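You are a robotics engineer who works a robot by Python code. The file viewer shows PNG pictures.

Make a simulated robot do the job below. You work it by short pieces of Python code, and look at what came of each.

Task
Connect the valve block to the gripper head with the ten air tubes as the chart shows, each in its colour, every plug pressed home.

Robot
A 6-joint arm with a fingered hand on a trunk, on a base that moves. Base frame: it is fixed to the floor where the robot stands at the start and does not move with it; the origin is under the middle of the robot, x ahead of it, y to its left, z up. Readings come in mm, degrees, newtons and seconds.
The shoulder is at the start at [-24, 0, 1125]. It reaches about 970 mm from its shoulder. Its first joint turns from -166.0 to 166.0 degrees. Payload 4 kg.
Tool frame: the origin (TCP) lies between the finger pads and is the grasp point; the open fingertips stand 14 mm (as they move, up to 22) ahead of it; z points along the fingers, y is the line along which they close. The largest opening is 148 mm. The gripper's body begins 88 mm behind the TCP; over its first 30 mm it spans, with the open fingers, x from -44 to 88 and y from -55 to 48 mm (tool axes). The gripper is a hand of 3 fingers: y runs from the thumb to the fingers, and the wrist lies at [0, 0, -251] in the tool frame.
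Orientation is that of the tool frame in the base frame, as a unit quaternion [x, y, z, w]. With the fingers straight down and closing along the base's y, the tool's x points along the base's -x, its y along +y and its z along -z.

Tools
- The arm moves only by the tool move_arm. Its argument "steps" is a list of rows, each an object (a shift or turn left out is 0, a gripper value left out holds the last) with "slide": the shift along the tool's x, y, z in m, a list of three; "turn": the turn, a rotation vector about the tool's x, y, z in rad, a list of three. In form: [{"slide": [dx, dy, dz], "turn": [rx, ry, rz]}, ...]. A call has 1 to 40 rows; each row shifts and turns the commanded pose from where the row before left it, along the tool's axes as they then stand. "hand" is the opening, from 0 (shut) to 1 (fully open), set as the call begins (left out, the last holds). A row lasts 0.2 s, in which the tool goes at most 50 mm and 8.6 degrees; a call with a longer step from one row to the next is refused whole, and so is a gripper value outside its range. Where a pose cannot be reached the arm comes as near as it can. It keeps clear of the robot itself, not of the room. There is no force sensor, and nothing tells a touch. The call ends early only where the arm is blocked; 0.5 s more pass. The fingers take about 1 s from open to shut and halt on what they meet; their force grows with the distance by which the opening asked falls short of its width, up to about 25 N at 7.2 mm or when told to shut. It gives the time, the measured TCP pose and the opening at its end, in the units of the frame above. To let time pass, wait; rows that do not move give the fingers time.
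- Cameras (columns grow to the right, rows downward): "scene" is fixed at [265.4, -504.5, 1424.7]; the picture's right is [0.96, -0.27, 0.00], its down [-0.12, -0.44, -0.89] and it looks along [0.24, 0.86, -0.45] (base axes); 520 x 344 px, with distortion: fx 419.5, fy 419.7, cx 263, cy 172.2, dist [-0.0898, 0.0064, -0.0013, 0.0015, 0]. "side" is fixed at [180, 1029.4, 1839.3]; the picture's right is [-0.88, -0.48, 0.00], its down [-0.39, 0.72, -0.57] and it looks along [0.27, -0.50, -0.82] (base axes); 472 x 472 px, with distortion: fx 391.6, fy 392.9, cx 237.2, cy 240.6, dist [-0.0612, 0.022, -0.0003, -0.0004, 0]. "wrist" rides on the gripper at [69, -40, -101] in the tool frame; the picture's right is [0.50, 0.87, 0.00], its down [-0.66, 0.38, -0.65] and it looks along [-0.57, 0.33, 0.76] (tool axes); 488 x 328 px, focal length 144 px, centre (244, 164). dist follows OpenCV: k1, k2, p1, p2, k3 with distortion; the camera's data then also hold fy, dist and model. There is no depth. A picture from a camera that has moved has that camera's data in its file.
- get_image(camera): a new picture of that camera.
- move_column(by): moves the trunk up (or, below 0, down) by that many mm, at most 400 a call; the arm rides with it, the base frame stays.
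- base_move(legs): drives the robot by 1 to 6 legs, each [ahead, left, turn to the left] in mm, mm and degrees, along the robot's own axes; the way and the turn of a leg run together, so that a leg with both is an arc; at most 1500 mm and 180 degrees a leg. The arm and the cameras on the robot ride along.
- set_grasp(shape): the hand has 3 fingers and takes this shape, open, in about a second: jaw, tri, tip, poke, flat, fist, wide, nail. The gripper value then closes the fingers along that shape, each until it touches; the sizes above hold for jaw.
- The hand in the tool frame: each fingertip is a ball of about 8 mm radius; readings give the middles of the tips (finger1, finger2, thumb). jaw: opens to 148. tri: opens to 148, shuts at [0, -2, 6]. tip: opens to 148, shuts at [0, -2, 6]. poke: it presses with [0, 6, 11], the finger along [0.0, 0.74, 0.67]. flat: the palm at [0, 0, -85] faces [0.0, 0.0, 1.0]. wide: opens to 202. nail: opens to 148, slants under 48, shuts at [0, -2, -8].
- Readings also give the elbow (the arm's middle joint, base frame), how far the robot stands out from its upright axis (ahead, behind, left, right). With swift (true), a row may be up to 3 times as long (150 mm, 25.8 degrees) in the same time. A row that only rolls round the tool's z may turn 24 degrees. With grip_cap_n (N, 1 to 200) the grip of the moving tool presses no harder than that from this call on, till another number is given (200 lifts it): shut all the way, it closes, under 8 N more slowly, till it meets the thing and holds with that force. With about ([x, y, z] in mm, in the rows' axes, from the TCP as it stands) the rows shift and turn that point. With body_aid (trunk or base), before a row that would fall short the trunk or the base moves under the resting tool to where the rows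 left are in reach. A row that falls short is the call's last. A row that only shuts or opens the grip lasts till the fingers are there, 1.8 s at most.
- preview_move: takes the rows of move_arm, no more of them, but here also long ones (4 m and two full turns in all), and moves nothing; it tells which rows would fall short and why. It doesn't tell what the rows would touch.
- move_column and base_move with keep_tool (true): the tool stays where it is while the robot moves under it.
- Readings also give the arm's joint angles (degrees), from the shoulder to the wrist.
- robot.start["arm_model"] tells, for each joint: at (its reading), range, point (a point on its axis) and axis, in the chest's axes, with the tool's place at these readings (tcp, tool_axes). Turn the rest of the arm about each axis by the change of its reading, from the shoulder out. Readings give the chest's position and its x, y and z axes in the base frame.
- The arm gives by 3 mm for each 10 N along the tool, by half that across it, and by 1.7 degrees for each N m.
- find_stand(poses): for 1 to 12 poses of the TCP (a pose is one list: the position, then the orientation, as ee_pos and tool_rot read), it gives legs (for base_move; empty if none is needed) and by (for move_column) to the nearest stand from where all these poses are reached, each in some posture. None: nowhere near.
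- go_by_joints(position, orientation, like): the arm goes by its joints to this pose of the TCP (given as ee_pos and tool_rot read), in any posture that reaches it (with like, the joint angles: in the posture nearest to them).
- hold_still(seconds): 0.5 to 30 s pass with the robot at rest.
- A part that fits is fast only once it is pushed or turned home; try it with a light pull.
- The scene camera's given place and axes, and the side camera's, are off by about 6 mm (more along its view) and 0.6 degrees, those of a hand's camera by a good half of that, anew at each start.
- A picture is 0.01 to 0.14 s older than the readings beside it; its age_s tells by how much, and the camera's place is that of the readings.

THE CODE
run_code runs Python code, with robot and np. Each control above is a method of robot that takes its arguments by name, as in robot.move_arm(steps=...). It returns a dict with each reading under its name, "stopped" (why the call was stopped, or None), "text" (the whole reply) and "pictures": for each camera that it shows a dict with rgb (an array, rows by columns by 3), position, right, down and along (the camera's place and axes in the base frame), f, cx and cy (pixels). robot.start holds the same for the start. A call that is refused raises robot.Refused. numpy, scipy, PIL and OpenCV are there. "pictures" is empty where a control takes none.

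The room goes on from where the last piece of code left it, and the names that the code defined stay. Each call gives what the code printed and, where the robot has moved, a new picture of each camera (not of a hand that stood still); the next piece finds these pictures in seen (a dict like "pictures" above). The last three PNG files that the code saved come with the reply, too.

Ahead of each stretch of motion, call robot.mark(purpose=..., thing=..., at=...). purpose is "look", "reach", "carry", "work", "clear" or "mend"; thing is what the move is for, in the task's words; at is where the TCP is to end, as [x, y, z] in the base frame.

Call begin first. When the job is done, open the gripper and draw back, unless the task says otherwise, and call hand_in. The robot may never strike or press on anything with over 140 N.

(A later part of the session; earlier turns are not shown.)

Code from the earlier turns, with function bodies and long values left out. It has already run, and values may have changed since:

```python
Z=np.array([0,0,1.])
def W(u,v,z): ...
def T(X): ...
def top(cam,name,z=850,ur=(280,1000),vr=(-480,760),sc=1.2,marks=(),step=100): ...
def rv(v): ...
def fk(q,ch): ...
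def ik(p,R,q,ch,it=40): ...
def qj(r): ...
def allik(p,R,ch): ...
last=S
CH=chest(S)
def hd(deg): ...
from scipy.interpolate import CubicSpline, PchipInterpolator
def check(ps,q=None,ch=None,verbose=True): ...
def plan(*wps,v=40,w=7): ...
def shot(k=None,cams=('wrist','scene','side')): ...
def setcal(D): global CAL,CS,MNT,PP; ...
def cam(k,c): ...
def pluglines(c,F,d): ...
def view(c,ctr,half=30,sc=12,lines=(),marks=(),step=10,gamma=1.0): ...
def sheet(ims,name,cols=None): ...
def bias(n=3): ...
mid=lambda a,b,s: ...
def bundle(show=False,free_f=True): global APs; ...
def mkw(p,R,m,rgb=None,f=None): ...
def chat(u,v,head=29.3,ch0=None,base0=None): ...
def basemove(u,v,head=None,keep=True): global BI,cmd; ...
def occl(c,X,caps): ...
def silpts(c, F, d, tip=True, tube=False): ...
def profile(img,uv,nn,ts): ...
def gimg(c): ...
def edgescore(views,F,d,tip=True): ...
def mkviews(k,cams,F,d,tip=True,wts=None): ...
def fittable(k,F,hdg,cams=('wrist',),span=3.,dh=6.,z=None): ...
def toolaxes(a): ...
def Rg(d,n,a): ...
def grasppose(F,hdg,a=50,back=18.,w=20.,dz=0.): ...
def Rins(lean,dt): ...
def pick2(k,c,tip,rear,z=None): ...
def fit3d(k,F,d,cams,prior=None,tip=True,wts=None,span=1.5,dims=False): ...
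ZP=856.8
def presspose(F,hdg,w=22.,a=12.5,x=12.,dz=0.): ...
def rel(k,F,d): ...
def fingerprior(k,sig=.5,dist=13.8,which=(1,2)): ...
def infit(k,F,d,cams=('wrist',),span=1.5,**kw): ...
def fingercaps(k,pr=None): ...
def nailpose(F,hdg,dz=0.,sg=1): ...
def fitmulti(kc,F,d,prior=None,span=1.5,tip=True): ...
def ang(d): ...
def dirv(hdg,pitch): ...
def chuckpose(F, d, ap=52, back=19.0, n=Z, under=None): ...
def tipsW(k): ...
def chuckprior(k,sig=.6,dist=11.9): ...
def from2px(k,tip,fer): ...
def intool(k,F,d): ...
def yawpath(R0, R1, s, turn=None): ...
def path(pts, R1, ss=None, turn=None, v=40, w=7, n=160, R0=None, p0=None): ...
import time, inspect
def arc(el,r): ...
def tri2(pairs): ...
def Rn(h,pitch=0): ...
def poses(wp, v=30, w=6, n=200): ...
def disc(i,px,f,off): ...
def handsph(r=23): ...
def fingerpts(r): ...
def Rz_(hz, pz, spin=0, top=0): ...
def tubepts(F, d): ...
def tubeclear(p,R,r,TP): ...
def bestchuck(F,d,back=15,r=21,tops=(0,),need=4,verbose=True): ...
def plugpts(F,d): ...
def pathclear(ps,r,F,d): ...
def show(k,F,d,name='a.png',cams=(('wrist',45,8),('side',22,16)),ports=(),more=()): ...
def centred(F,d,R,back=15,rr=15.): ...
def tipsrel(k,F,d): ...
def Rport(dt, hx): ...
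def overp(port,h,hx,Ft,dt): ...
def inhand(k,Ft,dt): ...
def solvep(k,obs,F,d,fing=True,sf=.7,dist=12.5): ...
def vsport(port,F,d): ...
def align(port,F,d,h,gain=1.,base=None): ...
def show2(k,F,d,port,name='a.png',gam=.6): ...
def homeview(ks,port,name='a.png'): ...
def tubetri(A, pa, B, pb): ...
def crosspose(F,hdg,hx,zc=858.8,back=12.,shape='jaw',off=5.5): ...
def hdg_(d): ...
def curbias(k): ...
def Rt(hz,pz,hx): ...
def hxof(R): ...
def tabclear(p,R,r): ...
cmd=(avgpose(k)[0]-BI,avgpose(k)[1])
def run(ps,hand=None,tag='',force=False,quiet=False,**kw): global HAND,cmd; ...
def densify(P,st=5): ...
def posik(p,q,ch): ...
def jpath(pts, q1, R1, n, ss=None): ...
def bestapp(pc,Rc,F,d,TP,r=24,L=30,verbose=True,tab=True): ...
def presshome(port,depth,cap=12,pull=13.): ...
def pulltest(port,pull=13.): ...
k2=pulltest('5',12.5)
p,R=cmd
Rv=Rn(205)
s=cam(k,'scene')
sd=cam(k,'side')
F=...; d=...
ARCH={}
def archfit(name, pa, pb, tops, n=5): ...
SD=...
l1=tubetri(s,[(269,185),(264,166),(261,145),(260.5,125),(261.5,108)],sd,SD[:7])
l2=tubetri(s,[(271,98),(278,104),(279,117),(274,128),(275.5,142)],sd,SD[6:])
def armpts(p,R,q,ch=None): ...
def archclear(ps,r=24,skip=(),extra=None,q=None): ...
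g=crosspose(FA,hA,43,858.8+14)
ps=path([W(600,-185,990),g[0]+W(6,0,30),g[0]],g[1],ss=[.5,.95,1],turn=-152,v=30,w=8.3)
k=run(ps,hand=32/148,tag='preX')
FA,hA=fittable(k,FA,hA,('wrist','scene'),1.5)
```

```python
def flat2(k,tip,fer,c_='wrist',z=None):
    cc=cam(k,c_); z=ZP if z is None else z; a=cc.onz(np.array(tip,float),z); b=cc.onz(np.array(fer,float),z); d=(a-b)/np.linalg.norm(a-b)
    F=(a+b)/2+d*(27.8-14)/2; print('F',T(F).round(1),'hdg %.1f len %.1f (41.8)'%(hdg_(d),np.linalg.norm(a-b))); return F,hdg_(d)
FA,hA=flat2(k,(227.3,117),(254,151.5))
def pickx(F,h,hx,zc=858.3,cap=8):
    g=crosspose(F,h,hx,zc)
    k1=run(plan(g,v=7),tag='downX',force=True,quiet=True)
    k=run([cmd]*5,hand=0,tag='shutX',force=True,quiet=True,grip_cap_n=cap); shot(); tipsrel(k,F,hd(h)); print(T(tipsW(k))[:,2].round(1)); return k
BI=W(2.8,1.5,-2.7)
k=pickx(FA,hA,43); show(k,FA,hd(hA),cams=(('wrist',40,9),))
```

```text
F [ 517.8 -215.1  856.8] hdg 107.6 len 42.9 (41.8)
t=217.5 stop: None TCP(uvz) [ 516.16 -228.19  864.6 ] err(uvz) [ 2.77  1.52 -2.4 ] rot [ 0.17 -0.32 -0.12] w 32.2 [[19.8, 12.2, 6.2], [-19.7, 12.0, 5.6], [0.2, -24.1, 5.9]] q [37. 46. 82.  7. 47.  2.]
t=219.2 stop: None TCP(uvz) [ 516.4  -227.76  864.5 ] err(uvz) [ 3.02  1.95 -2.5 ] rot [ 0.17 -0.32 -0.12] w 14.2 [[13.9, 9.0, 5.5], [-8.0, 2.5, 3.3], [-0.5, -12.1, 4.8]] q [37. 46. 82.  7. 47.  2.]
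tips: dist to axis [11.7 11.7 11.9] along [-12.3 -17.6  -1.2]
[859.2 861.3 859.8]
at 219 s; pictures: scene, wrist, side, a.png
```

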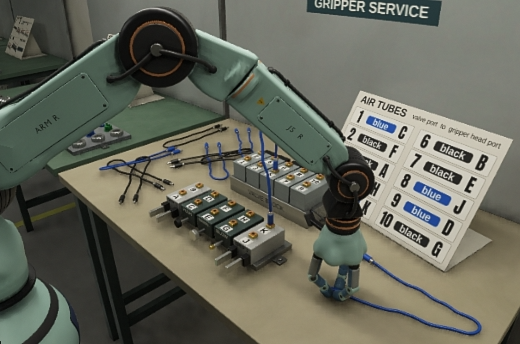

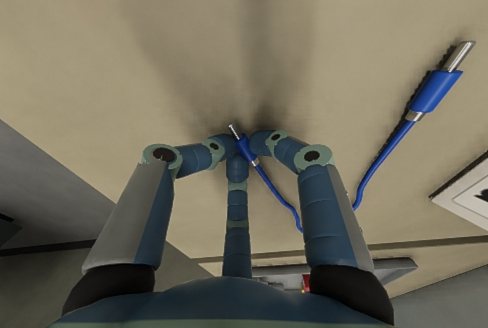

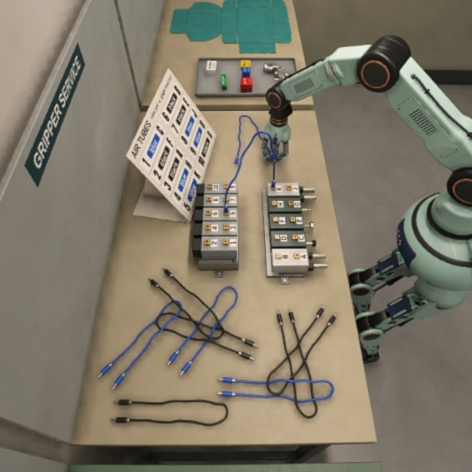

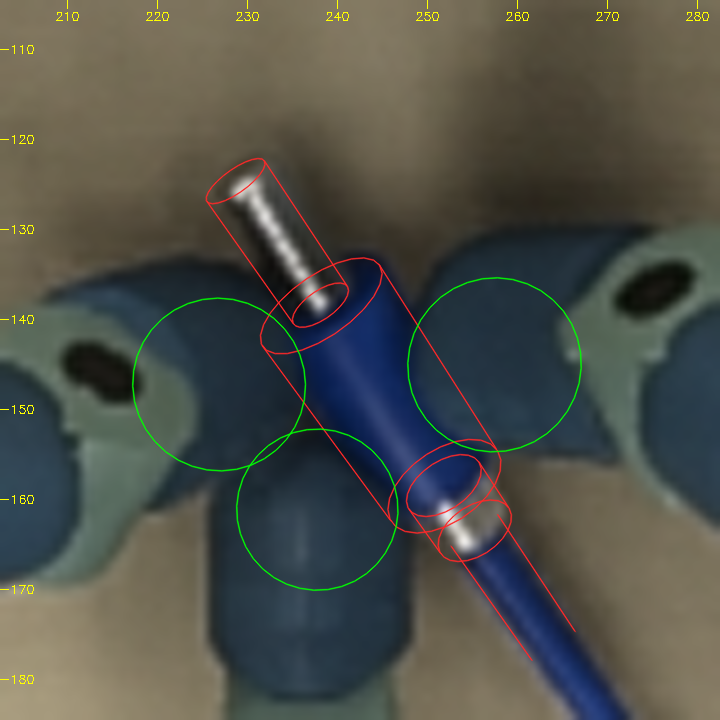

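```python
def yawed(R,a): return rv(Z*np.radians(a))@R
p,R=cmd; R1=yawed(R,160-hA); off=R.T@(FA-12*hd(hA)-p); 
pe=W(270,-268,856)-R1@off
ps=path([p+Z*12+W(-6,0,0),W(400,-245,882),pe+W(25,4,16),pe],R1,ss=[.02,.5,.95,1],v=25,w=6)
robot.mark(purpose='carry',thing='second blue tube, first plug, to the table edge for an end-on grip',at=[float(x) for x in pe])
k=run(ps,tag='edgeA',force=True); shot()
```

```text
rows 13 ik True margin 35 maxdq 8 min|j5| 30 clear 43 table:fing q [ 60.  34. 112.  13.  30. -81.]
t=222.2 stop: None TCP(uvz) [ 270.22 -273.3   864.6 ] err(uvz) [ 2.62  3.   -1.6 ] rot [ 0.16 -0.03 -0.12] w 13.1 [[13.1, 8.8, 6.3], [-7.6, 1.0, 3.1], [-0.1, -10.1, 3.4]] q [ 60.  34. 113.  13.  30. -81.]
at 222 s; pictures: scene, wrist, side
```

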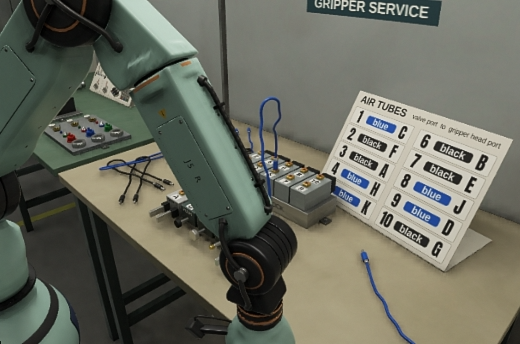

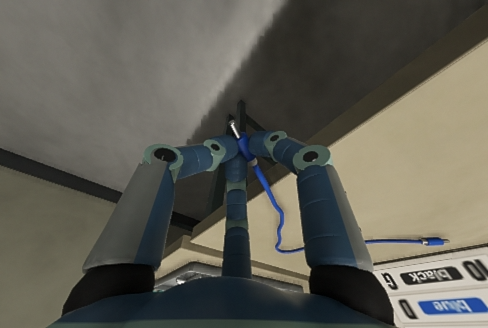

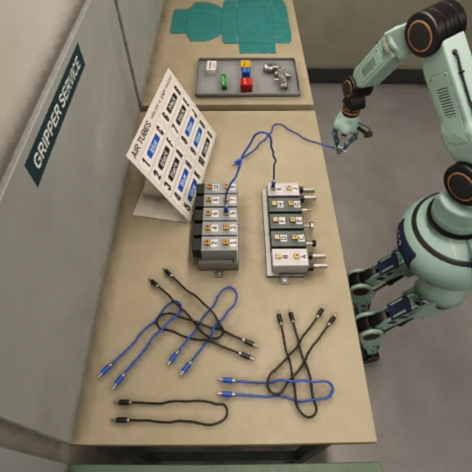

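```python
def dropedge(dz=16):
    p,R=cmd
    run([(p-Z*dz*.5,R),(p-Z*dz,R)],tag='low',force=True,quiet=True)
    robot.mark(purpose='clear',thing='plug at the table edge',at=[float(x) for x in cmd[0]])
    k=run([cmd]*2,hand=44/148,tag='relE',force=True,quiet=True); return k
k=dropedge(); time.sleep(.6); shot()
sheet([view(cam(k,'wrist'),(264,140),60,7,gamma=.7),view(cam(k,'side'),(335,160),30,14)],'a.png')
```

```text
t=223.1 stop: None TCP(uvz) [ 271.37 -273.49  849.  ] err(uvz) [ 3.77  2.81 -1.2 ] rot [ 0.25  0.04 -0.12] w 12.0 [[10.2, 5.6, 4.0], [-10.4, 1.2, 4.5], [-0.2, -9.0, 3.2]] q [ 60.  36. 112.  14.  28. -82.]
t=224.3 stop: None TCP(uvz) [ 271.34 -273.36  849.2 ] err(uvz) [ 3.74  2.94 -1.  ] rot [ 0.25  0.04 -0.12] w 42.6 [[26.0, 15.1, 5.9], [-26.2, 15.4, 5.6], [-0.4, -30.3, 5.3]] q [ 60.  36. 112.  14.  28. -82.]
at 224 s; pictures: scene, wrist, side, a.png
```

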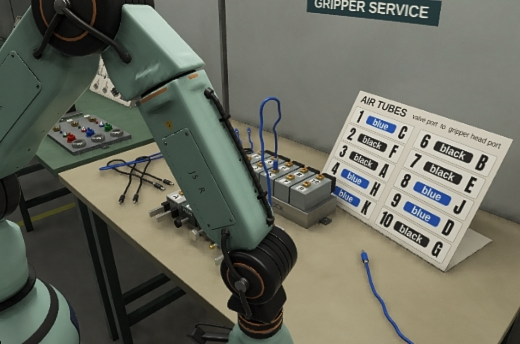

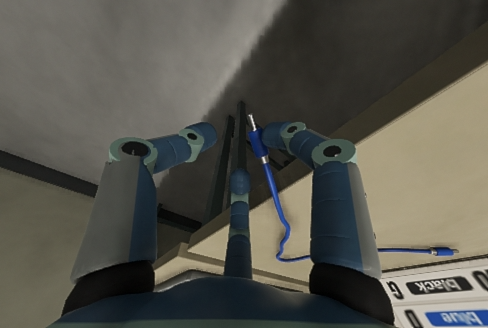

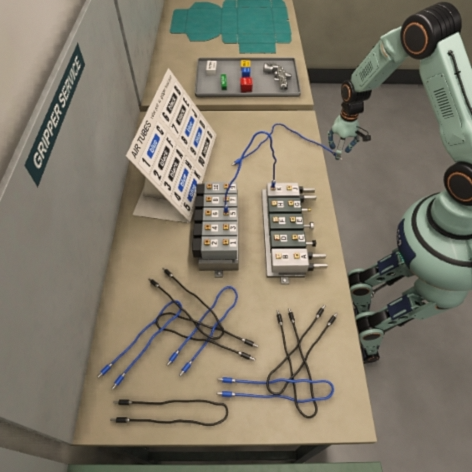

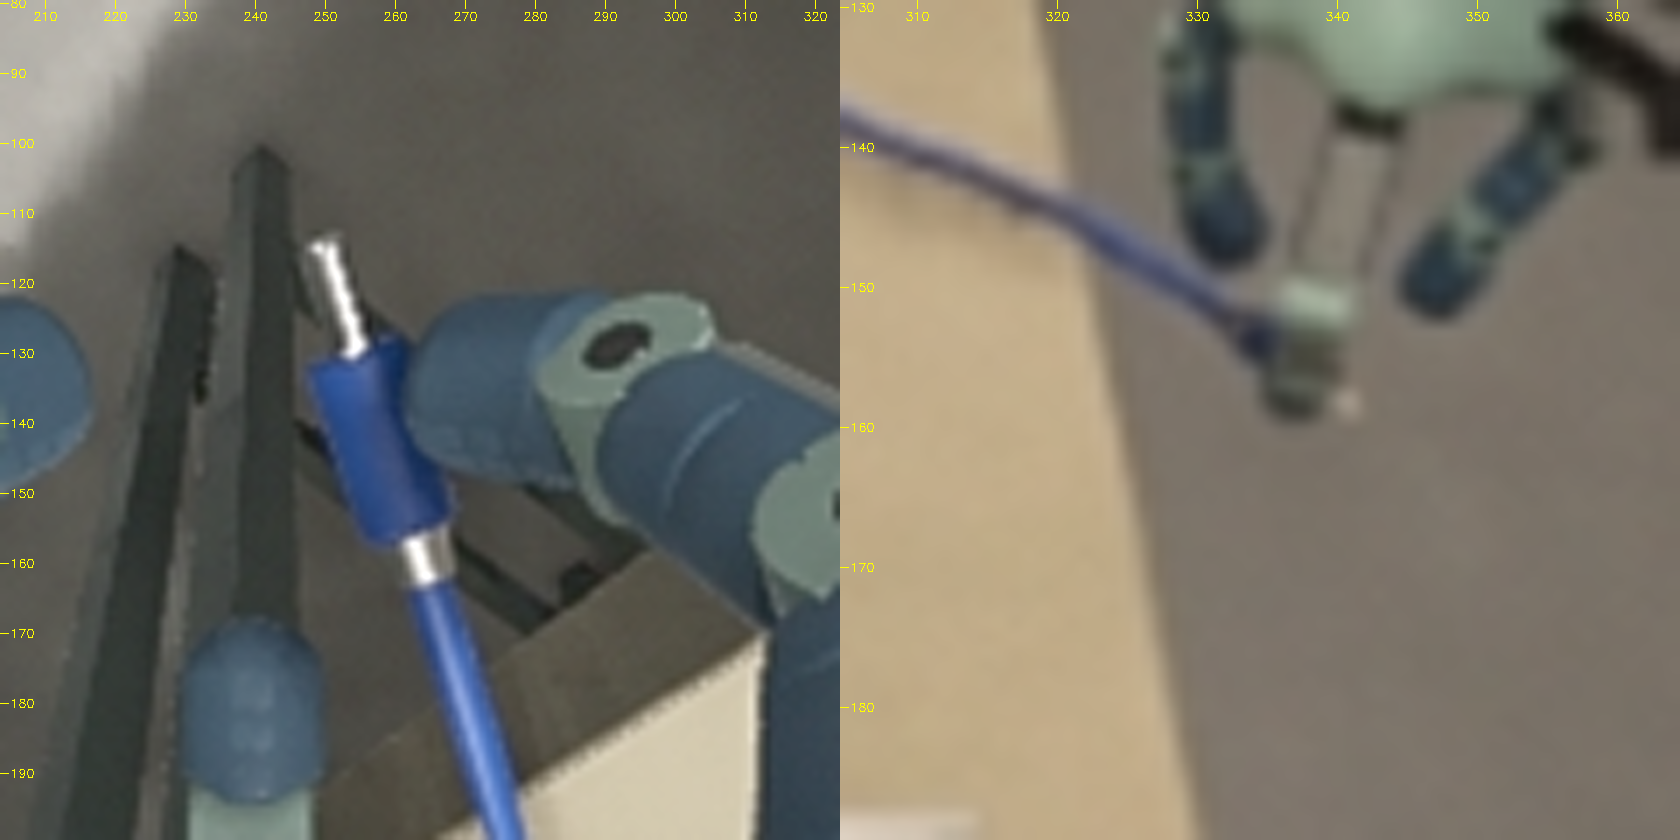

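```python
FA,dA=solvep(k,[('wrist','tip',(249.7,113.5)),('wrist','front',(254.7,130)),('wrist','rear',(262.5,155)),('wrist','end',(265.3,162.5)),('side','tip',(341,158.5),.7),('side','fer',(332,152.6),.7)],W(262,-262,838),dirv(150,-20),fing=False); print(T(FA),ang(dA)); tipsrel(k,FA,dA)
def tubepts(F,d):
    a=F-d*31; h=-d*[1,1,0]; h/=np.linalg.norm(h); s_=(335-T(a)[0])/T(h)[0]; e=a+h*s_; e[2]=854; b=e+h*70; b[2]=860
    return np.vstack([a+(e-a)*t for t in np.linspace(0,1,10)]+[e+(b-e)*t for t in np.linspace(0,1,8)])
def searchchuck(F,d,TP,hxs,back=15,r=22,need=3,needt=1.5,amax=40,nshow=4):
    C=F-back*d; h0=hdg_(d); res=[]
    for dh in range(-45,46,5):
        for pz in range(-25,-91,-3):
            z=dirv(h0+dh,pz); a=np.degrees(np.arccos(z@d))
            if a>amax: continue
            for hx in hxs:
                R=Rt(h0+dh,pz,hx); p=C-6*R[:,2]; ct=tabclear(p,R,r)
                if ct<need: continue
                cu=tubeclear(p,R,r,TP)
                if cu<needt: continue
                dt_=R.T@d; res.append((a-.25*min(ct,8)-.25*min(cu,8),a,h0+dh,pz,hx,ct,cu,np.degrees(np.arctan2(dt_[1],dt_[0]))%360))
    res.sort(); print('score a hz pz hx tab tube az'); print(np.round(res[:nshow],0)); return res
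res=searchchuck(FA,dA,tubepts(FA,dA),range(20,121,8))
```

```text
res [-0.1  0.5  0.1 -0.3  0.7  0.7 -0.6 -0.6  0.9  1.1  0.8  0.1]
[ 271.91 -253.86  830.75] hdg 150.9 pitch -21.0
tips: dist to axis [16.  28.1 40.6] along [ -8.7 -39.6   8.6]
score a hz pz hx tab tube az
[[ 28.  30. 126. -43.  76.   3.  11. 259.]
 [ 28.  31. 121. -37.  76.   3.  10. 248.]
 [ 29.  32. 121. -40.  76.   5.  10. 253.]
 [ 29.  32. 126. -46.  76.   4.  11. 263.]]
at 224 s; pictures: none, as the robot has not moved
```

```python
for hx in range(52,121,8):
    r_=[x for x in res if x[4]==hx]
    if r_: print(np.round(r_[0]))
res=searchchuck(FA,dA,tubepts(FA,dA),range(150,240,8))
Rc=Rt(126,-43,78); BI=W(2.5,2,-2); pc=centred(FA,dA,Rc,15)-BI
a=bestapp(pc,Rc,FA,dA,tubepts(FA,dA),r=24,L=24); print([q.round() for q in allik(pc,Rc,CH)])
```

```text
[ 34.  37. 116. -43.  68.   4.   9. 248.]
[ 28.  30. 126. -43.  76.   3.  11. 259.]
[ 31.  34. 126. -49.  84.   4.  11. 274.]
[ 37.  40. 111. -43.  92.   3.  11. 272.]
score a hz pz hx tab tube az
[[ 27.  30. 131. -46. 198.   3.  12.  27.]
 [ 27.  30. 126. -43. 198.   4.  11.  21.]
 [ 29.  32. 121. -40. 198.   4.  10.  15.]
 [ 29.  32. 126. -46. 198.   6.  11.  25.]]
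[[  5.9 225.   60.    7.1  10.2   5.7]
 [  5.8 195.   50.    7.9  11.6   5.5]
 [  5.8 180.   30.    8.5  12.2   5.5]]
[array([ 56.,  66.,  62.,   3.,  95., -47.]), array([  56.,   66.,   62., -177.,  -95.,  133.])]
at 224 s; pictures: none, as the robot has not moved
```

```python
a=dirv(200,50); TPA=tubepts(FA,dA)
def pathclear(ps,r,F,d,TP):
    PLp=plugpts(F,d)
    return np.round([min(tabclear(p+BI,R,r) for p,R in ps),min(tubeclear(p+BI,R,r,TP) for p,R in ps),min(tubeclear(p+BI,R,r,PLp)-3.5 for p,R in ps)],1)
wp=[(cmd[0]+W(-2,6,14),mid(cmd[1],Rc,.25)),(pc+a*26,mid(cmd[1],Rc,.8)),(pc+a*18,Rc)]
ps=poses(wp,v=20,w=7); print(pathclear(ps,24,FA,dA,TPA),pathclear(ps[:3],30,FA,dA,TPA))
assert pathclear(ps,24,FA,dA,TPA).min()>2
robot.mark(purpose='reach',thing='second blue tube, first plug',at=[float(x) for x in pc])
kA0=k; k=run(ps,hand=32/148,tag='preC',force=True); shot(); show(k,FA,dA,cams=(('wrist',40,11),('side',20,22)))
```

```text
[20.  13.2  2. ] [31.2 16.8  5.4]
Traceback (most recent call last):
  File "code136", line 7, in <module>
    assert pathclear(ps,24,FA,dA,TPA).min()>2
           ^^^^^^^^^^^^^^^^^^^^^^^^^^^^^^^^^^
AssertionError
at 224 s; pictures: none, as the robot has not moved
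```

```python
print(pathclear(ps,29.3,FA,dA,TPA)); assert pathclear(ps,29.3,FA,dA,TPA).min()>3
robot.mark(purpose='reach',thing='second blue tube, first plug',at=[float(x) for x in pc])
kA0=k; k=run(ps,tag='preC',force=True); shot(); show(k,FA,dA,cams=(('wrist',40,11),('side',20,22)))
```

```text
[19.7 15.8  5. ]
rows 10 ik True margin 20 maxdq 8 min|j5| 33 clear 22 table:fing q [ 57.  64.  64.   2.  95. -48.]
t=226.8 stop: None TCP(uvz) [ 275.68 -267.66  854.4 ] err(uvz) [ 2.77  2.56 -2.58] rot [ 0.24 -0.06 -0.07] w 42.6 [[26.0, 15.1, 5.9], [-26.2, 15.4, 5.6], [-0.4, -30.3, 5.3]] q [ 57.  64.  64.   3.  95. -48.]
at 227 s; pictures: scene, wrist, side, a.png
```

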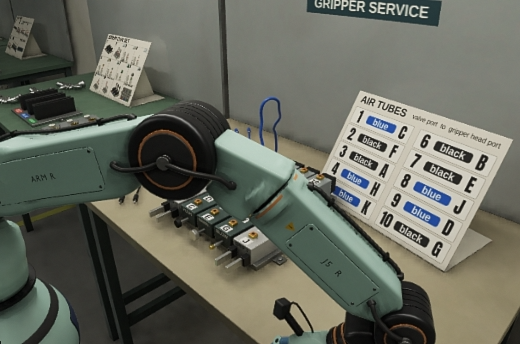

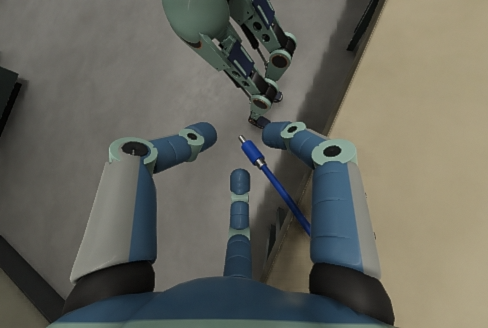

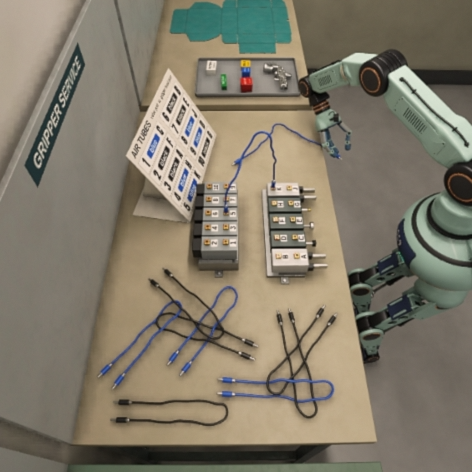

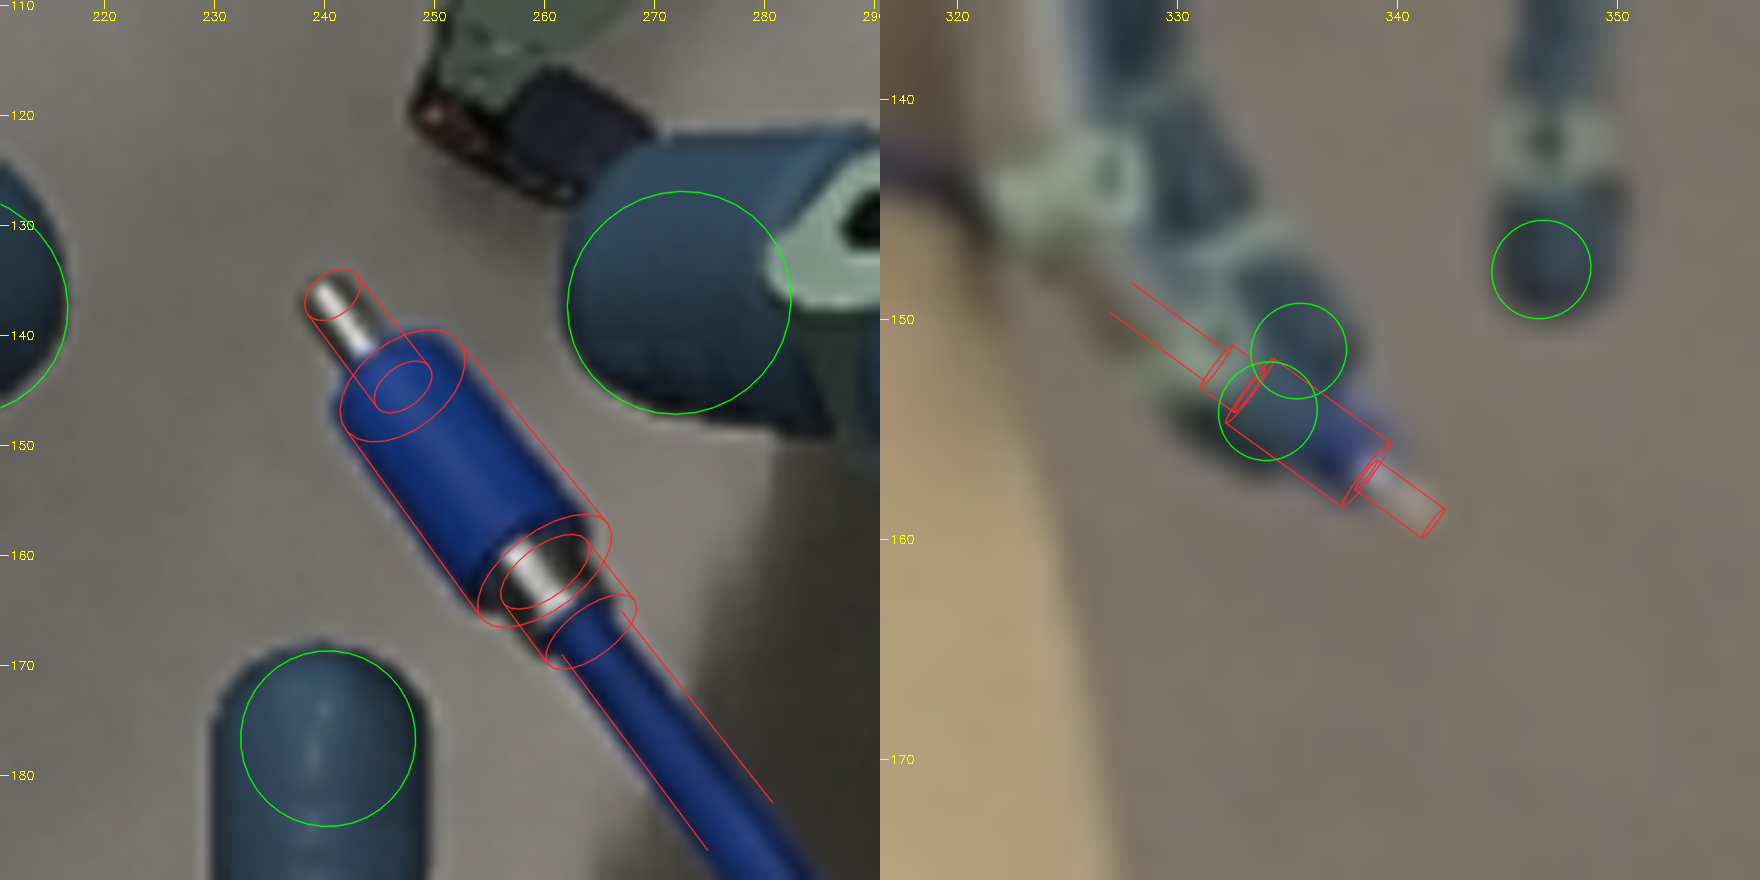

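```python
FA,dA=solvep(k,[('wrist','tip',(240.4,136.2)),('wrist','front',(246.5,144.8)),('wrist','rear',(259.2,161)),('wrist','end',(263,166)),((kA0,'wrist'),'tip',(249.7,113.5)),((kA0,'wrist'),'front',(254.7,130)),((kA0,'wrist'),'rear',(262.5,155)),((kA0,'wrist'),'end',(265.3,162.5))],FA,dA,fing=False); print(T(FA),ang(dA))
def chuckat(F,d,Rc,a,back=15.,bias=1.,w=28):
    dt_=Rc.T@d; e=np.r_[dt_[:2],0]; e=Rc@e/max(np.linalg.norm(e),.2)
    pc=centred(F,d,Rc,back)-BI-e*bias
    ps=poses([(pc+a*.45*np.linalg.norm(cmd[0]-pc),Rc),(pc,Rc)],v=8)
    k1=run(ps,hand=w/148,tag='atC',force=True,quiet=True); shot(); tipsrel(k1,F,d); return k1
def chuckclose(F,d):
    k=run([cmd]*6,hand=0,tag='chuck',force=True,quiet=True,grip_cap_n=5); shot(); tipsrel(k,F,d); return k
BI=curbias(k); k1=chuckat(FA,dA,Rc,a)
q=tipsW(k1)-FA; ds=np.linalg.norm(q-np.outer(q@dA,dA),axis=1)
if np.ptp(ds)<4.5: k=chuckclose(FA,dA)
else: k=k1
show(k,FA,dA,cams=(('wrist',40,11),),more=[view(cam(k1,'wrist'),(244,150),40,11,pluglines(cam(k1,'wrist'),FA,dA))])
```

```text
res [ 0.3  0.2  0.5 -0.8  0.1 -0.4  0.8  0.3 -0.6 -0.1 -0.4 -0.8  0.2  1.  -1.   0. ]
[ 271.5  -253.78  830.97] hdg 151.0 pitch -23.3
t=227.8 stop: None TCP(uvz) [ 287.17 -262.52  842.  ] err(uvz) [ 3.78  3.47 -2.45] rot [ 0.38 -0.03  0.  ] w 27.7 [[19.0, 11.3, 5.8], [-18.9, 10.9, 5.8], [-0.2, -21.6, 6.2]] q [ 56.  66.  62.   4.  95. -47.]
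tips: dist to axis [22.6 19.6 19.4] along [-22.8 -18.6  -5.1]
t=229.6 stop: None TCP(uvz) [ 287.03 -262.56  842.  ] err(uvz) [ 3.65  3.43 -2.45] rot [ 0.28 -0.16 -0.12] w 9.7 [[11.6, 5.5, 4.9], [-11.9, 7.8, 6.0], [-0.2, -11.1, 5.8]] q [ 56.  66.  62.   4.  95. -47.]
tips: dist to axis [13.5 12.2 10.6] along [-20.  -17.6 -10.2]
at 230 s; pictures: scene, wrist, side, a.png
```

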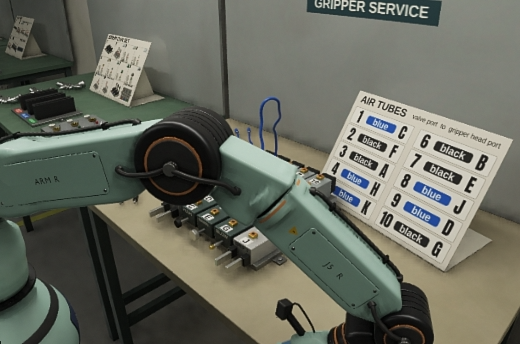

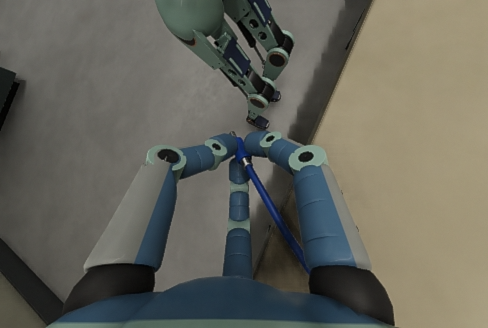

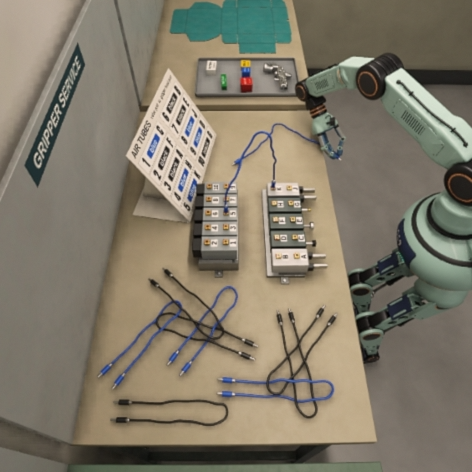

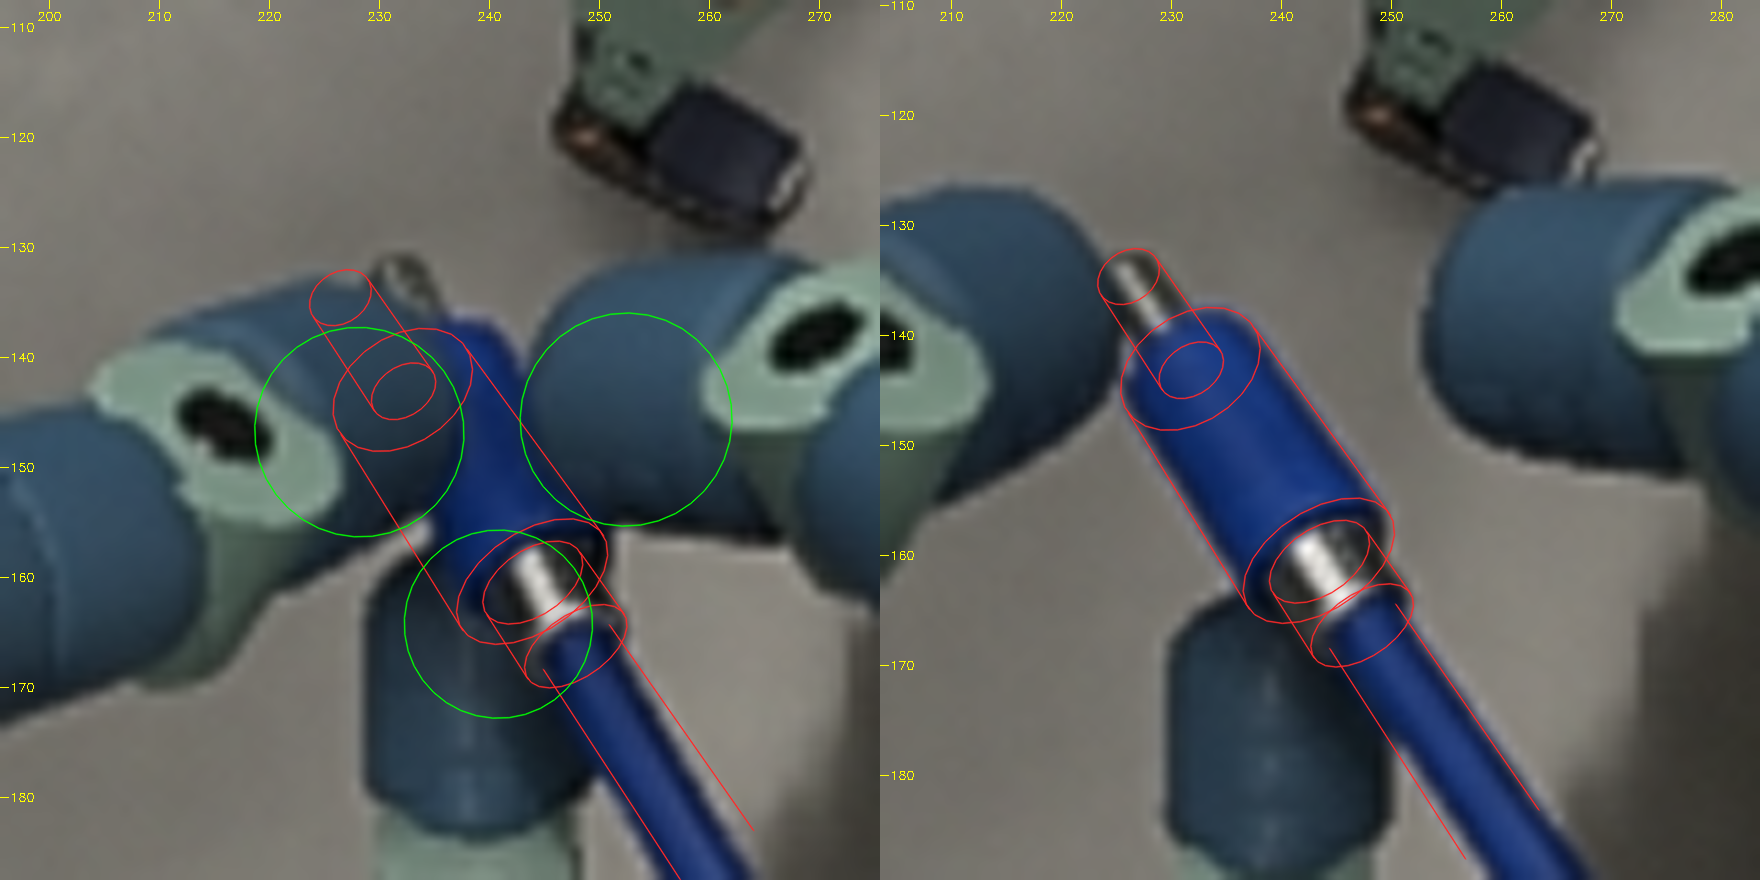

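```python
F,d=solvep(k,[('wrist','fer',(245.2,162)),('wrist','tip',(232.3,133))],FA,dA); Ft,dt=intool(k,F,d)
print(hxof(cmd[1]))
R0=cmd[1]; Rm=Rn(95)
wp=[(cmd[0]+W(0,0,45),R0),(W(335,-280,1000),mid(R0,Rn(80),.55)),(W(385,-310,1140),Rt(110,-85,100)),(W(395,-290,1178),Rn(150)),(W(415,-170,1180),Rn(200)),(W(440,-20,1175),Rn(232))]
ps=poses(wp,v=30,w=6.5); check(ps); print(archclear(ps,14))
```

```text
res [ 0. -0.  0. -0.  0. -0. -0.  0.]
in tool F [-1.57 -3.57 22.13] d [-0.05 -0.33  0.94] a' 71 az -99
78.0
rows 34 ik True margin 7 maxdq 6 min|j5| 73 clear 15 table:fing q [  22.    1.  100.    3.   73. -165.]
[289, 289, 286, 279, 274, 270, 271, 277, 286, 296, 305, 312, 314, 316, 317, 318, 319, 320, 322, 321, 309, 295, 279, 260, 241, 221, 200, 180, 161, 143, 129, 119, 113, 108]
at 230 s; pictures: none, as the robot has not moved
```

```python
robot.mark(purpose='carry',thing='second blue tube plug to head port D',at=[float(x) for x in PP['D']+Z*45])
k=run(ps,tag='liftA',force=True,quiet=True); shot()
```

```text
t=237.2 stop: None TCP(uvz) [ 443.    -18.34 1172.8 ] err(uvz) [ 3.    1.66 -2.2 ] rot [ 0.07  0.25 -0.22] w 0.1 [[6.3, 4.4, 6.3], [-6.6, 3.8, 5.5], [-0.6, -6.2, 6.7]] q [  22.    1.   99.    3.   73. -164.]
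at 237 s; pictures: scene, wrist, side
```

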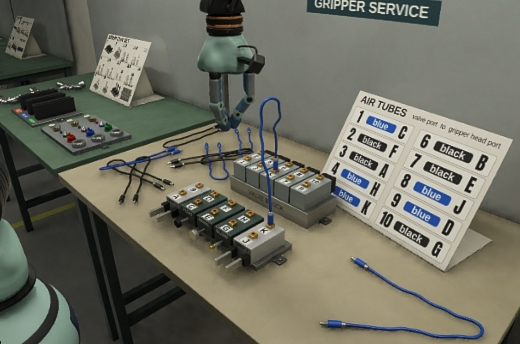

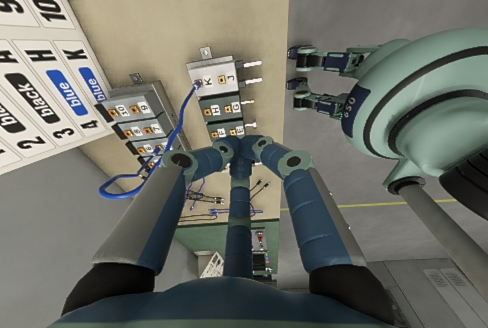

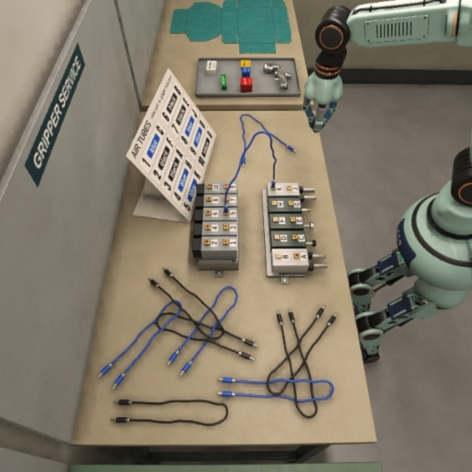

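```python
s=cam(k,'scene'); sd=cam(k,'side')
sheet([view(s,(335,320),20,18),top(sd,None,853,(300,720),(-540,-100),1.7,step=50)],'a.png')
F,h=flat2(k,(320.5,322.5),(343.5,324.3),'scene')
FA,hA=fittable(k,F,h,('scene',),1.5); show(k,FA,hd(hA),'b.png',cams=(('scene',20,18),))
```

```text
F [ 444.8 -267.4  856.8] hdg 128.3 len 40.3 (41.8)
plug [ 442.79 -266.31  856.8 ] hdg 132.1 shift [2.14 0.08 1.25] vis [49]
at 237 s; pictures: a.png, b.png
```

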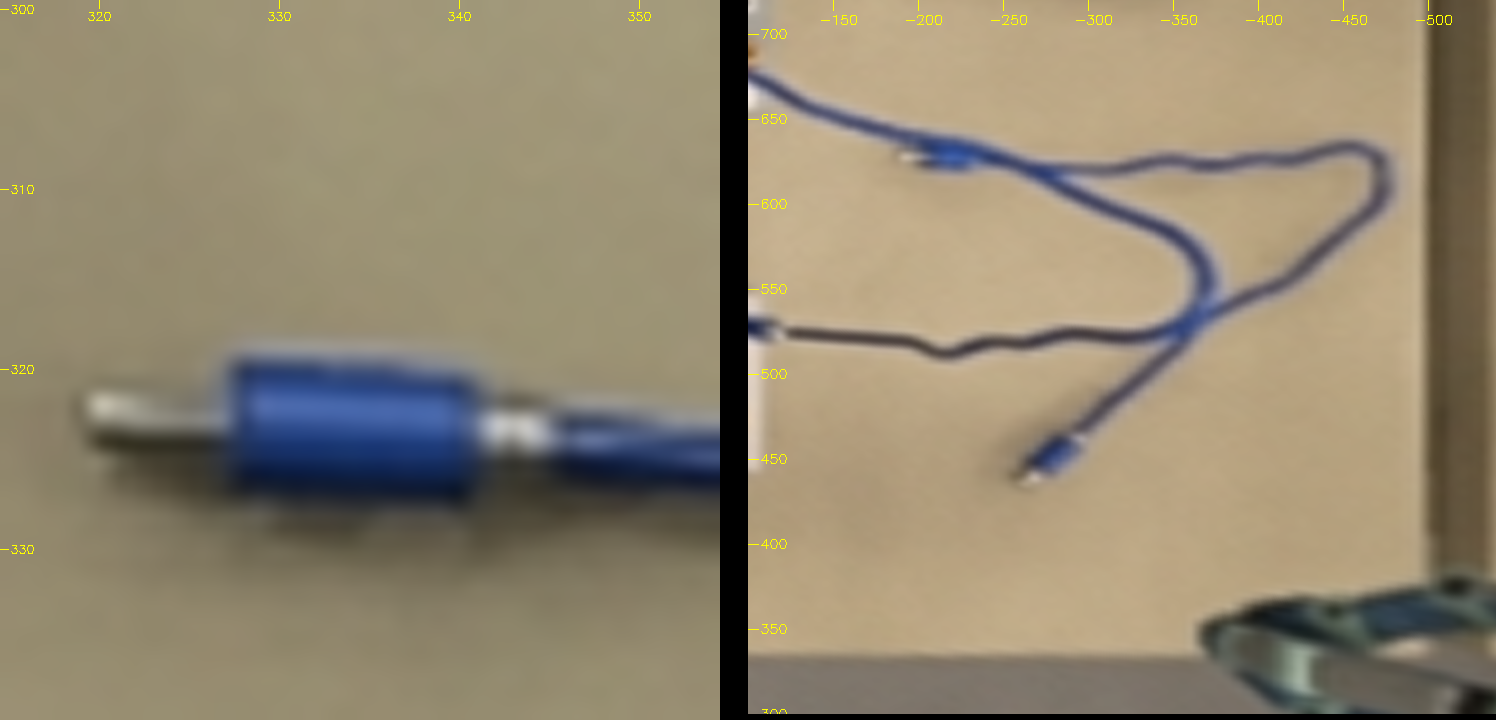

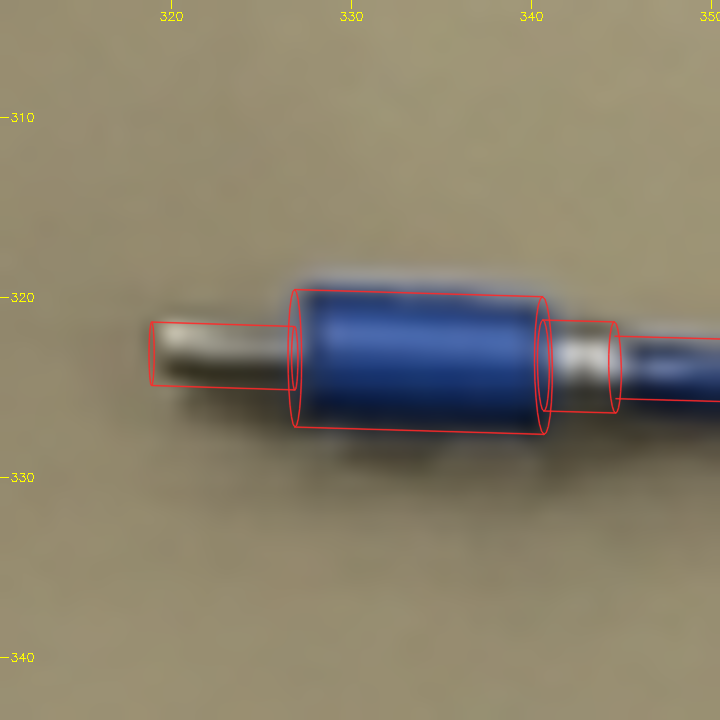

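```python
CHART={'1':('C','blue'),'2':('F','black'),'3':('A','black'),'4':('H','blue'),'5':('K','blue'),'6':('B','black'),'7':('E','black'),'8':('J','blue'),'9':('D','blue'),'10':('G','black')}
def archmodel(pa,pb,L=505):
    a=PP[pa]+Z*31; b=PP[pb]+Z*31; lo,hi=50,400; t=np.linspace(0,1,80)[:,None]; m=(a+b)/2; ch=b-a
    for i in range(25):
        H=(lo+hi)/2; top_=m+Z*H
        def bez(p0,p1,p2,p3): return (1-t)**3*p0+3*(1-t)**2*t*p1+3*(1-t)*t**2*p2+t**3*p3
        C=np.vstack([bez(a,a+Z*H*.5,top_-ch*.22,top_),bez(top_,top_+ch*.22,b+Z*H*.5,b)]); l=np.linalg.norm(np.diff(C,axis=0),axis=1).sum()
        lo,hi=(H,hi) if l<L else (lo,H)
    return densify(np.vstack([[PP[pa]],C,[PP[pb]]]),8)
AM={n:archmodel(CHART[n][0],n) for n in CHART}; print(AM['5'][:,2].max())
HB=np.vstack([fingerpts(14)[::2],[[0,0,-112,46],[76,-44,-110,20],[0,0,-150,36],[0,0,-190,40],[0,0,-225,48]]])
POS=[(lh,hx) for lh in range(0,360,30) for hx in range(0,360,30)]
def pens(port):
    out=np.zeros((len(POS),10))
    for i,(lh,hx) in enumerate(POS):
        R=Rt(lh+180,-76,hx); p=PP[port]+Z*18; X=p+HB[:,:3]@R.T
        for j in range(10):
            D=np.linalg.norm(X[:,None]-AM[str(j+1)][None],axis=2).min(1)-HB[:,3]-3; out[i,j]=max(0,8-D.min())
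    return out
PEN={p_:pens(p_) for p_ in PP}
import itertools,functools
def cost(done,n):
    idx=[int(x)-1 for x in done]; c_=[]
    for p_ in (CHART[n][0],n): c_.append(np.sort((PEN[p_][:,idx]**1.3).sum(1))[:12].mean())
    return c_
@functools.lru_cache(None)
def bestrest(done):
    if len(done)==10: return 0,()
    o=[]
    for n in CHART:
        if n in done: continue
        c_,seq=bestrest(done|{n}); o.append((c_+sum(cost(done,n)),(n,)+seq))
    return min(o)
for n in ('9','1','4','8'):
    d0=frozenset({'5'}); c_,seq=bestrest(d0|{n}); seq=(n,)+seq; print(round(c_+sum(cost(d0,n))),[(x+CHART[x][0],CHART[x][1][:3],np.round(cost(d0|set(seq[:i]),x)).astype(int).tolist()) for i,x in enumerate(seq)])
```

```text
1179.9229746773792
22 [('9D', 'blu', [0, 0]), ('3A', 'bla', [0, 0]), ('1C', 'blu', [0, 0]), ('2F', 'bla', [0, 0]), ('4H', 'blu', [0, 0]), ('7E', 'bla', [0, 20]), ('6B', 'bla', [0, 1]), ('8J', 'blu', [0, 0]), ('10G', 'bla', [1, 0])]
38 [('1C', 'blu', [0, 0]), ('3A', 'bla', [0, 10]), ('9D', 'blu', [5, 0]), ('2F', 'bla', [0, 0]), ('4H', 'blu', [0, 0]), ('7E', 'bla', [0, 20]), ('6B', 'bla', [0, 1]), ('8J', 'blu', [0, 0]), ('10G', 'bla', [1, 0])]
7 [('4H', 'blu', [0, 0]), ('3A', 'bla', [0, 1]), ('2F', 'bla', [0, 0]), ('7E', 'bla', [0, 0]), ('9D', 'blu', [1, 0]), ('1C', 'blu', [1, 2]), ('6B', 'bla', [0, 1]), ('8J', 'blu', [0, 0]), ('10G', 'bla', [1, 0])]
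83 [('8J', 'blu', [0, 0]), ('3A', 'bla', [0, 0]), ('6B', 'bla', [0, 0]), ('4H', 'blu', [0, 0]), ('2F', 'bla', [0, 0]), ('7E', 'bla', [0, 76]), ('9D', 'blu', [2, 0]), ('1C', 'blu', [1, 2]), ('10G', 'bla', [1, 0])]
at 237 s; pictures: none, as the robot has not moved
```

```python
BI=W(2.8,1.5,-2.7)
g=crosspose(FA,hA,132,858.8+14,back=13.5)
ps=path([W(430,-170,1060),g[0]+W(0,4,35),g[0]],g[1],ss=[.5,.95,1],turn=-100,v=36,w=8.3); print(min(archclear(ps)))
robot.mark(purpose='mend',thing='second blue tube, first plug',at=[float(x) for x in g[0]-Z*14])
k=run(ps,hand=32/148,tag='preX'); shot()
show(k,FA,hd(hA),cams=(('wrist',40,11),))
```

```text
108
rows 15 ik True margin 9 maxdq 7 min|j5| 46 clear 47 table:fing q [ 44.  43.  86.   7.  46. -91.]
t=240.9 stop: None TCP(uvz) [ 456.13 -273.05  878.7 ] err(uvz) [ 3.01  1.09 -2.8 ] rot [ 0.23  0.11 -0.02] w 32.4 [[20.4, 12.5, 5.7], [-20.3, 11.8, 5.9], [-0.5, -24.5, 5.7]] q [ 44.  43.  86.   7.  46. -91.]
at 241 s; pictures: scene, wrist, side, a.png
```

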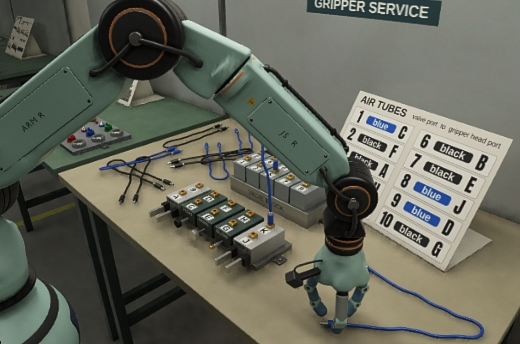

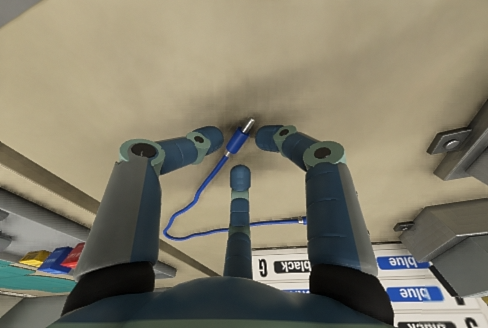

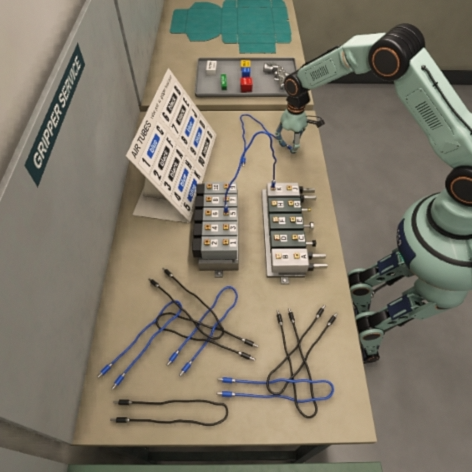

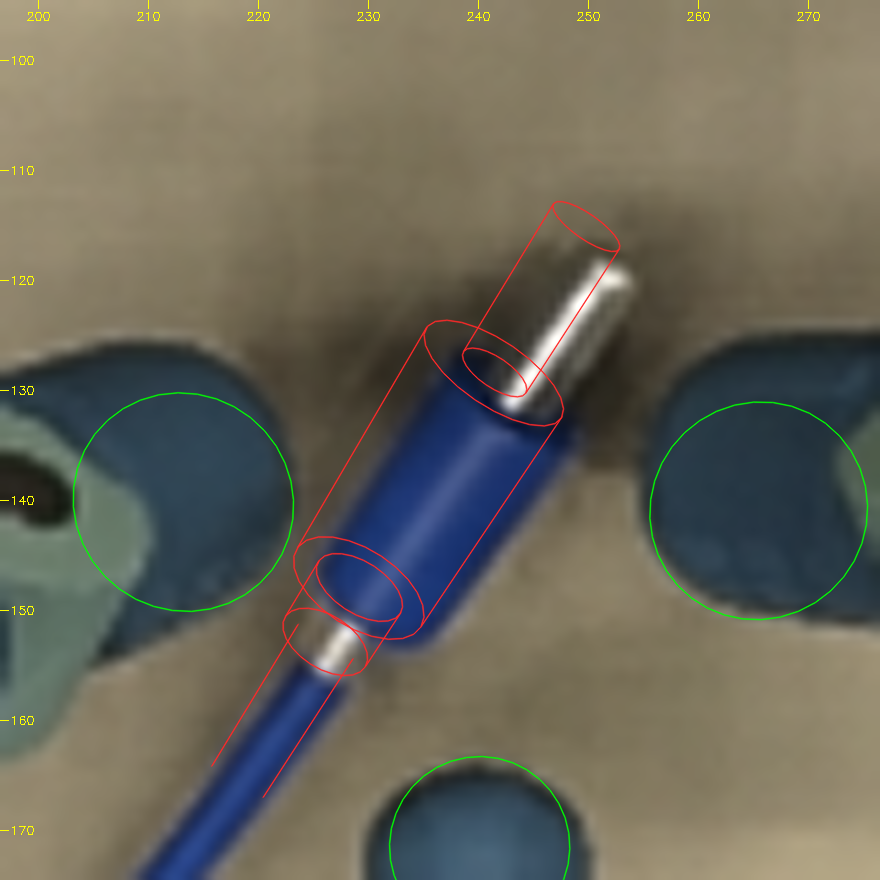

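```python
FA,hA=flat2(k,(251.8,118.7),(227.7,153.5))
def pickx(F,h,hx,zc=858.3,cap=8,back=13.):
    g=crosspose(F,h,hx,zc,back=back)
    k1=run(plan(g,v=7),tag='downX',force=True,quiet=True)
    k=run([cmd]*5,hand=0,tag='shutX',force=True,quiet=True,grip_cap_n=cap); shot(); tipsrel(k,F,hd(h)); print(T(tipsW(k))[:,2].round(1))
    assert 11<last['grip_width']<19; return k
def toedge(F,h,u,v,h1,via=(),thing='plug'):
    p,R=cmd; R1=yawed(R,(h1-h+180)%360-180); off=R.T@(F-12*hd(h)-p); pe=W(u,v,856)-R1@off
    pts=[p+Z*12+(pe-p)*.03]+list(via)+[pe-hd(h1)*25+Z*16,pe]
    L=np.cumsum(np.linalg.norm(np.diff([p]+pts,axis=0),axis=1)); ss=np.clip((L-12)/(L[-2]-12),0,1)*.97; ss[-1]=1
    ps=path(pts,R1,ss=ss,v=26,w=6); print('arch',min(archclear(ps,14)))
    robot.mark(purpose='carry',thing=thing+', to the table edge for an end-on grip',at=[float(x) for x in pe])
    k=run(ps,tag='edge',force=True); shot(); return k
k=pickx(FA,hA,132)
k=toedge(FA,hA,266,-205,158,thing='second blue tube, first plug')
```

```text
F [ 446.6 -266.5  856.8] hdg 130.3 len 43.5 (41.8)
t=241.9 stop: None TCP(uvz) [ 459.87 -271.48  865.6 ] err(uvz) [ 3.48  2.84 -1.4 ] rot [ 0.09 -0.07 -0.13] w 32.8 [[19.7, 11.9, 5.8], [-20.3, 11.8, 5.9], [-0.5, -24.5, 5.7]] q [ 44.  45.  86.   8.  45. -89.]
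t=243.9 stop: None TCP(uvz) [ 459.7  -271.39  865.4 ] err(uvz) [ 3.3   2.94 -1.6 ] rot [ 0.    0.   -0.13] w 15.6 [[9.0, 7.1, 4.1], [-10.2, 7.6, 4.5], [0.0, -16.3, 5.9]] q [ 44.  45.  86.   8.  45. -89.]
tips: dist to axis [14.4 14.7  9.9] along [ -2.8 -22.  -11.8]
[861.  860.6 859.2]
arch 201
rows 10 ik True margin 22 maxdq 7 min|j5| 23 clear 38 table:fing q [  55.   28.  125.   16.   23. -138.]
t=246.3 stop: None TCP(uvz) [ 270.69 -199.72  864.8 ] err(uvz) [ 3.48  3.18 -1.4 ] rot [ 0.31  0.11 -0.3 ] w 15.8 [[7.2, 6.7, 4.2], [-10.2, 7.6, 4.5], [0.0, -16.3, 5.9]] q [  54.   28.  125.   16.   24. -136.]
at 246 s; pictures: scene, wrist, side
```

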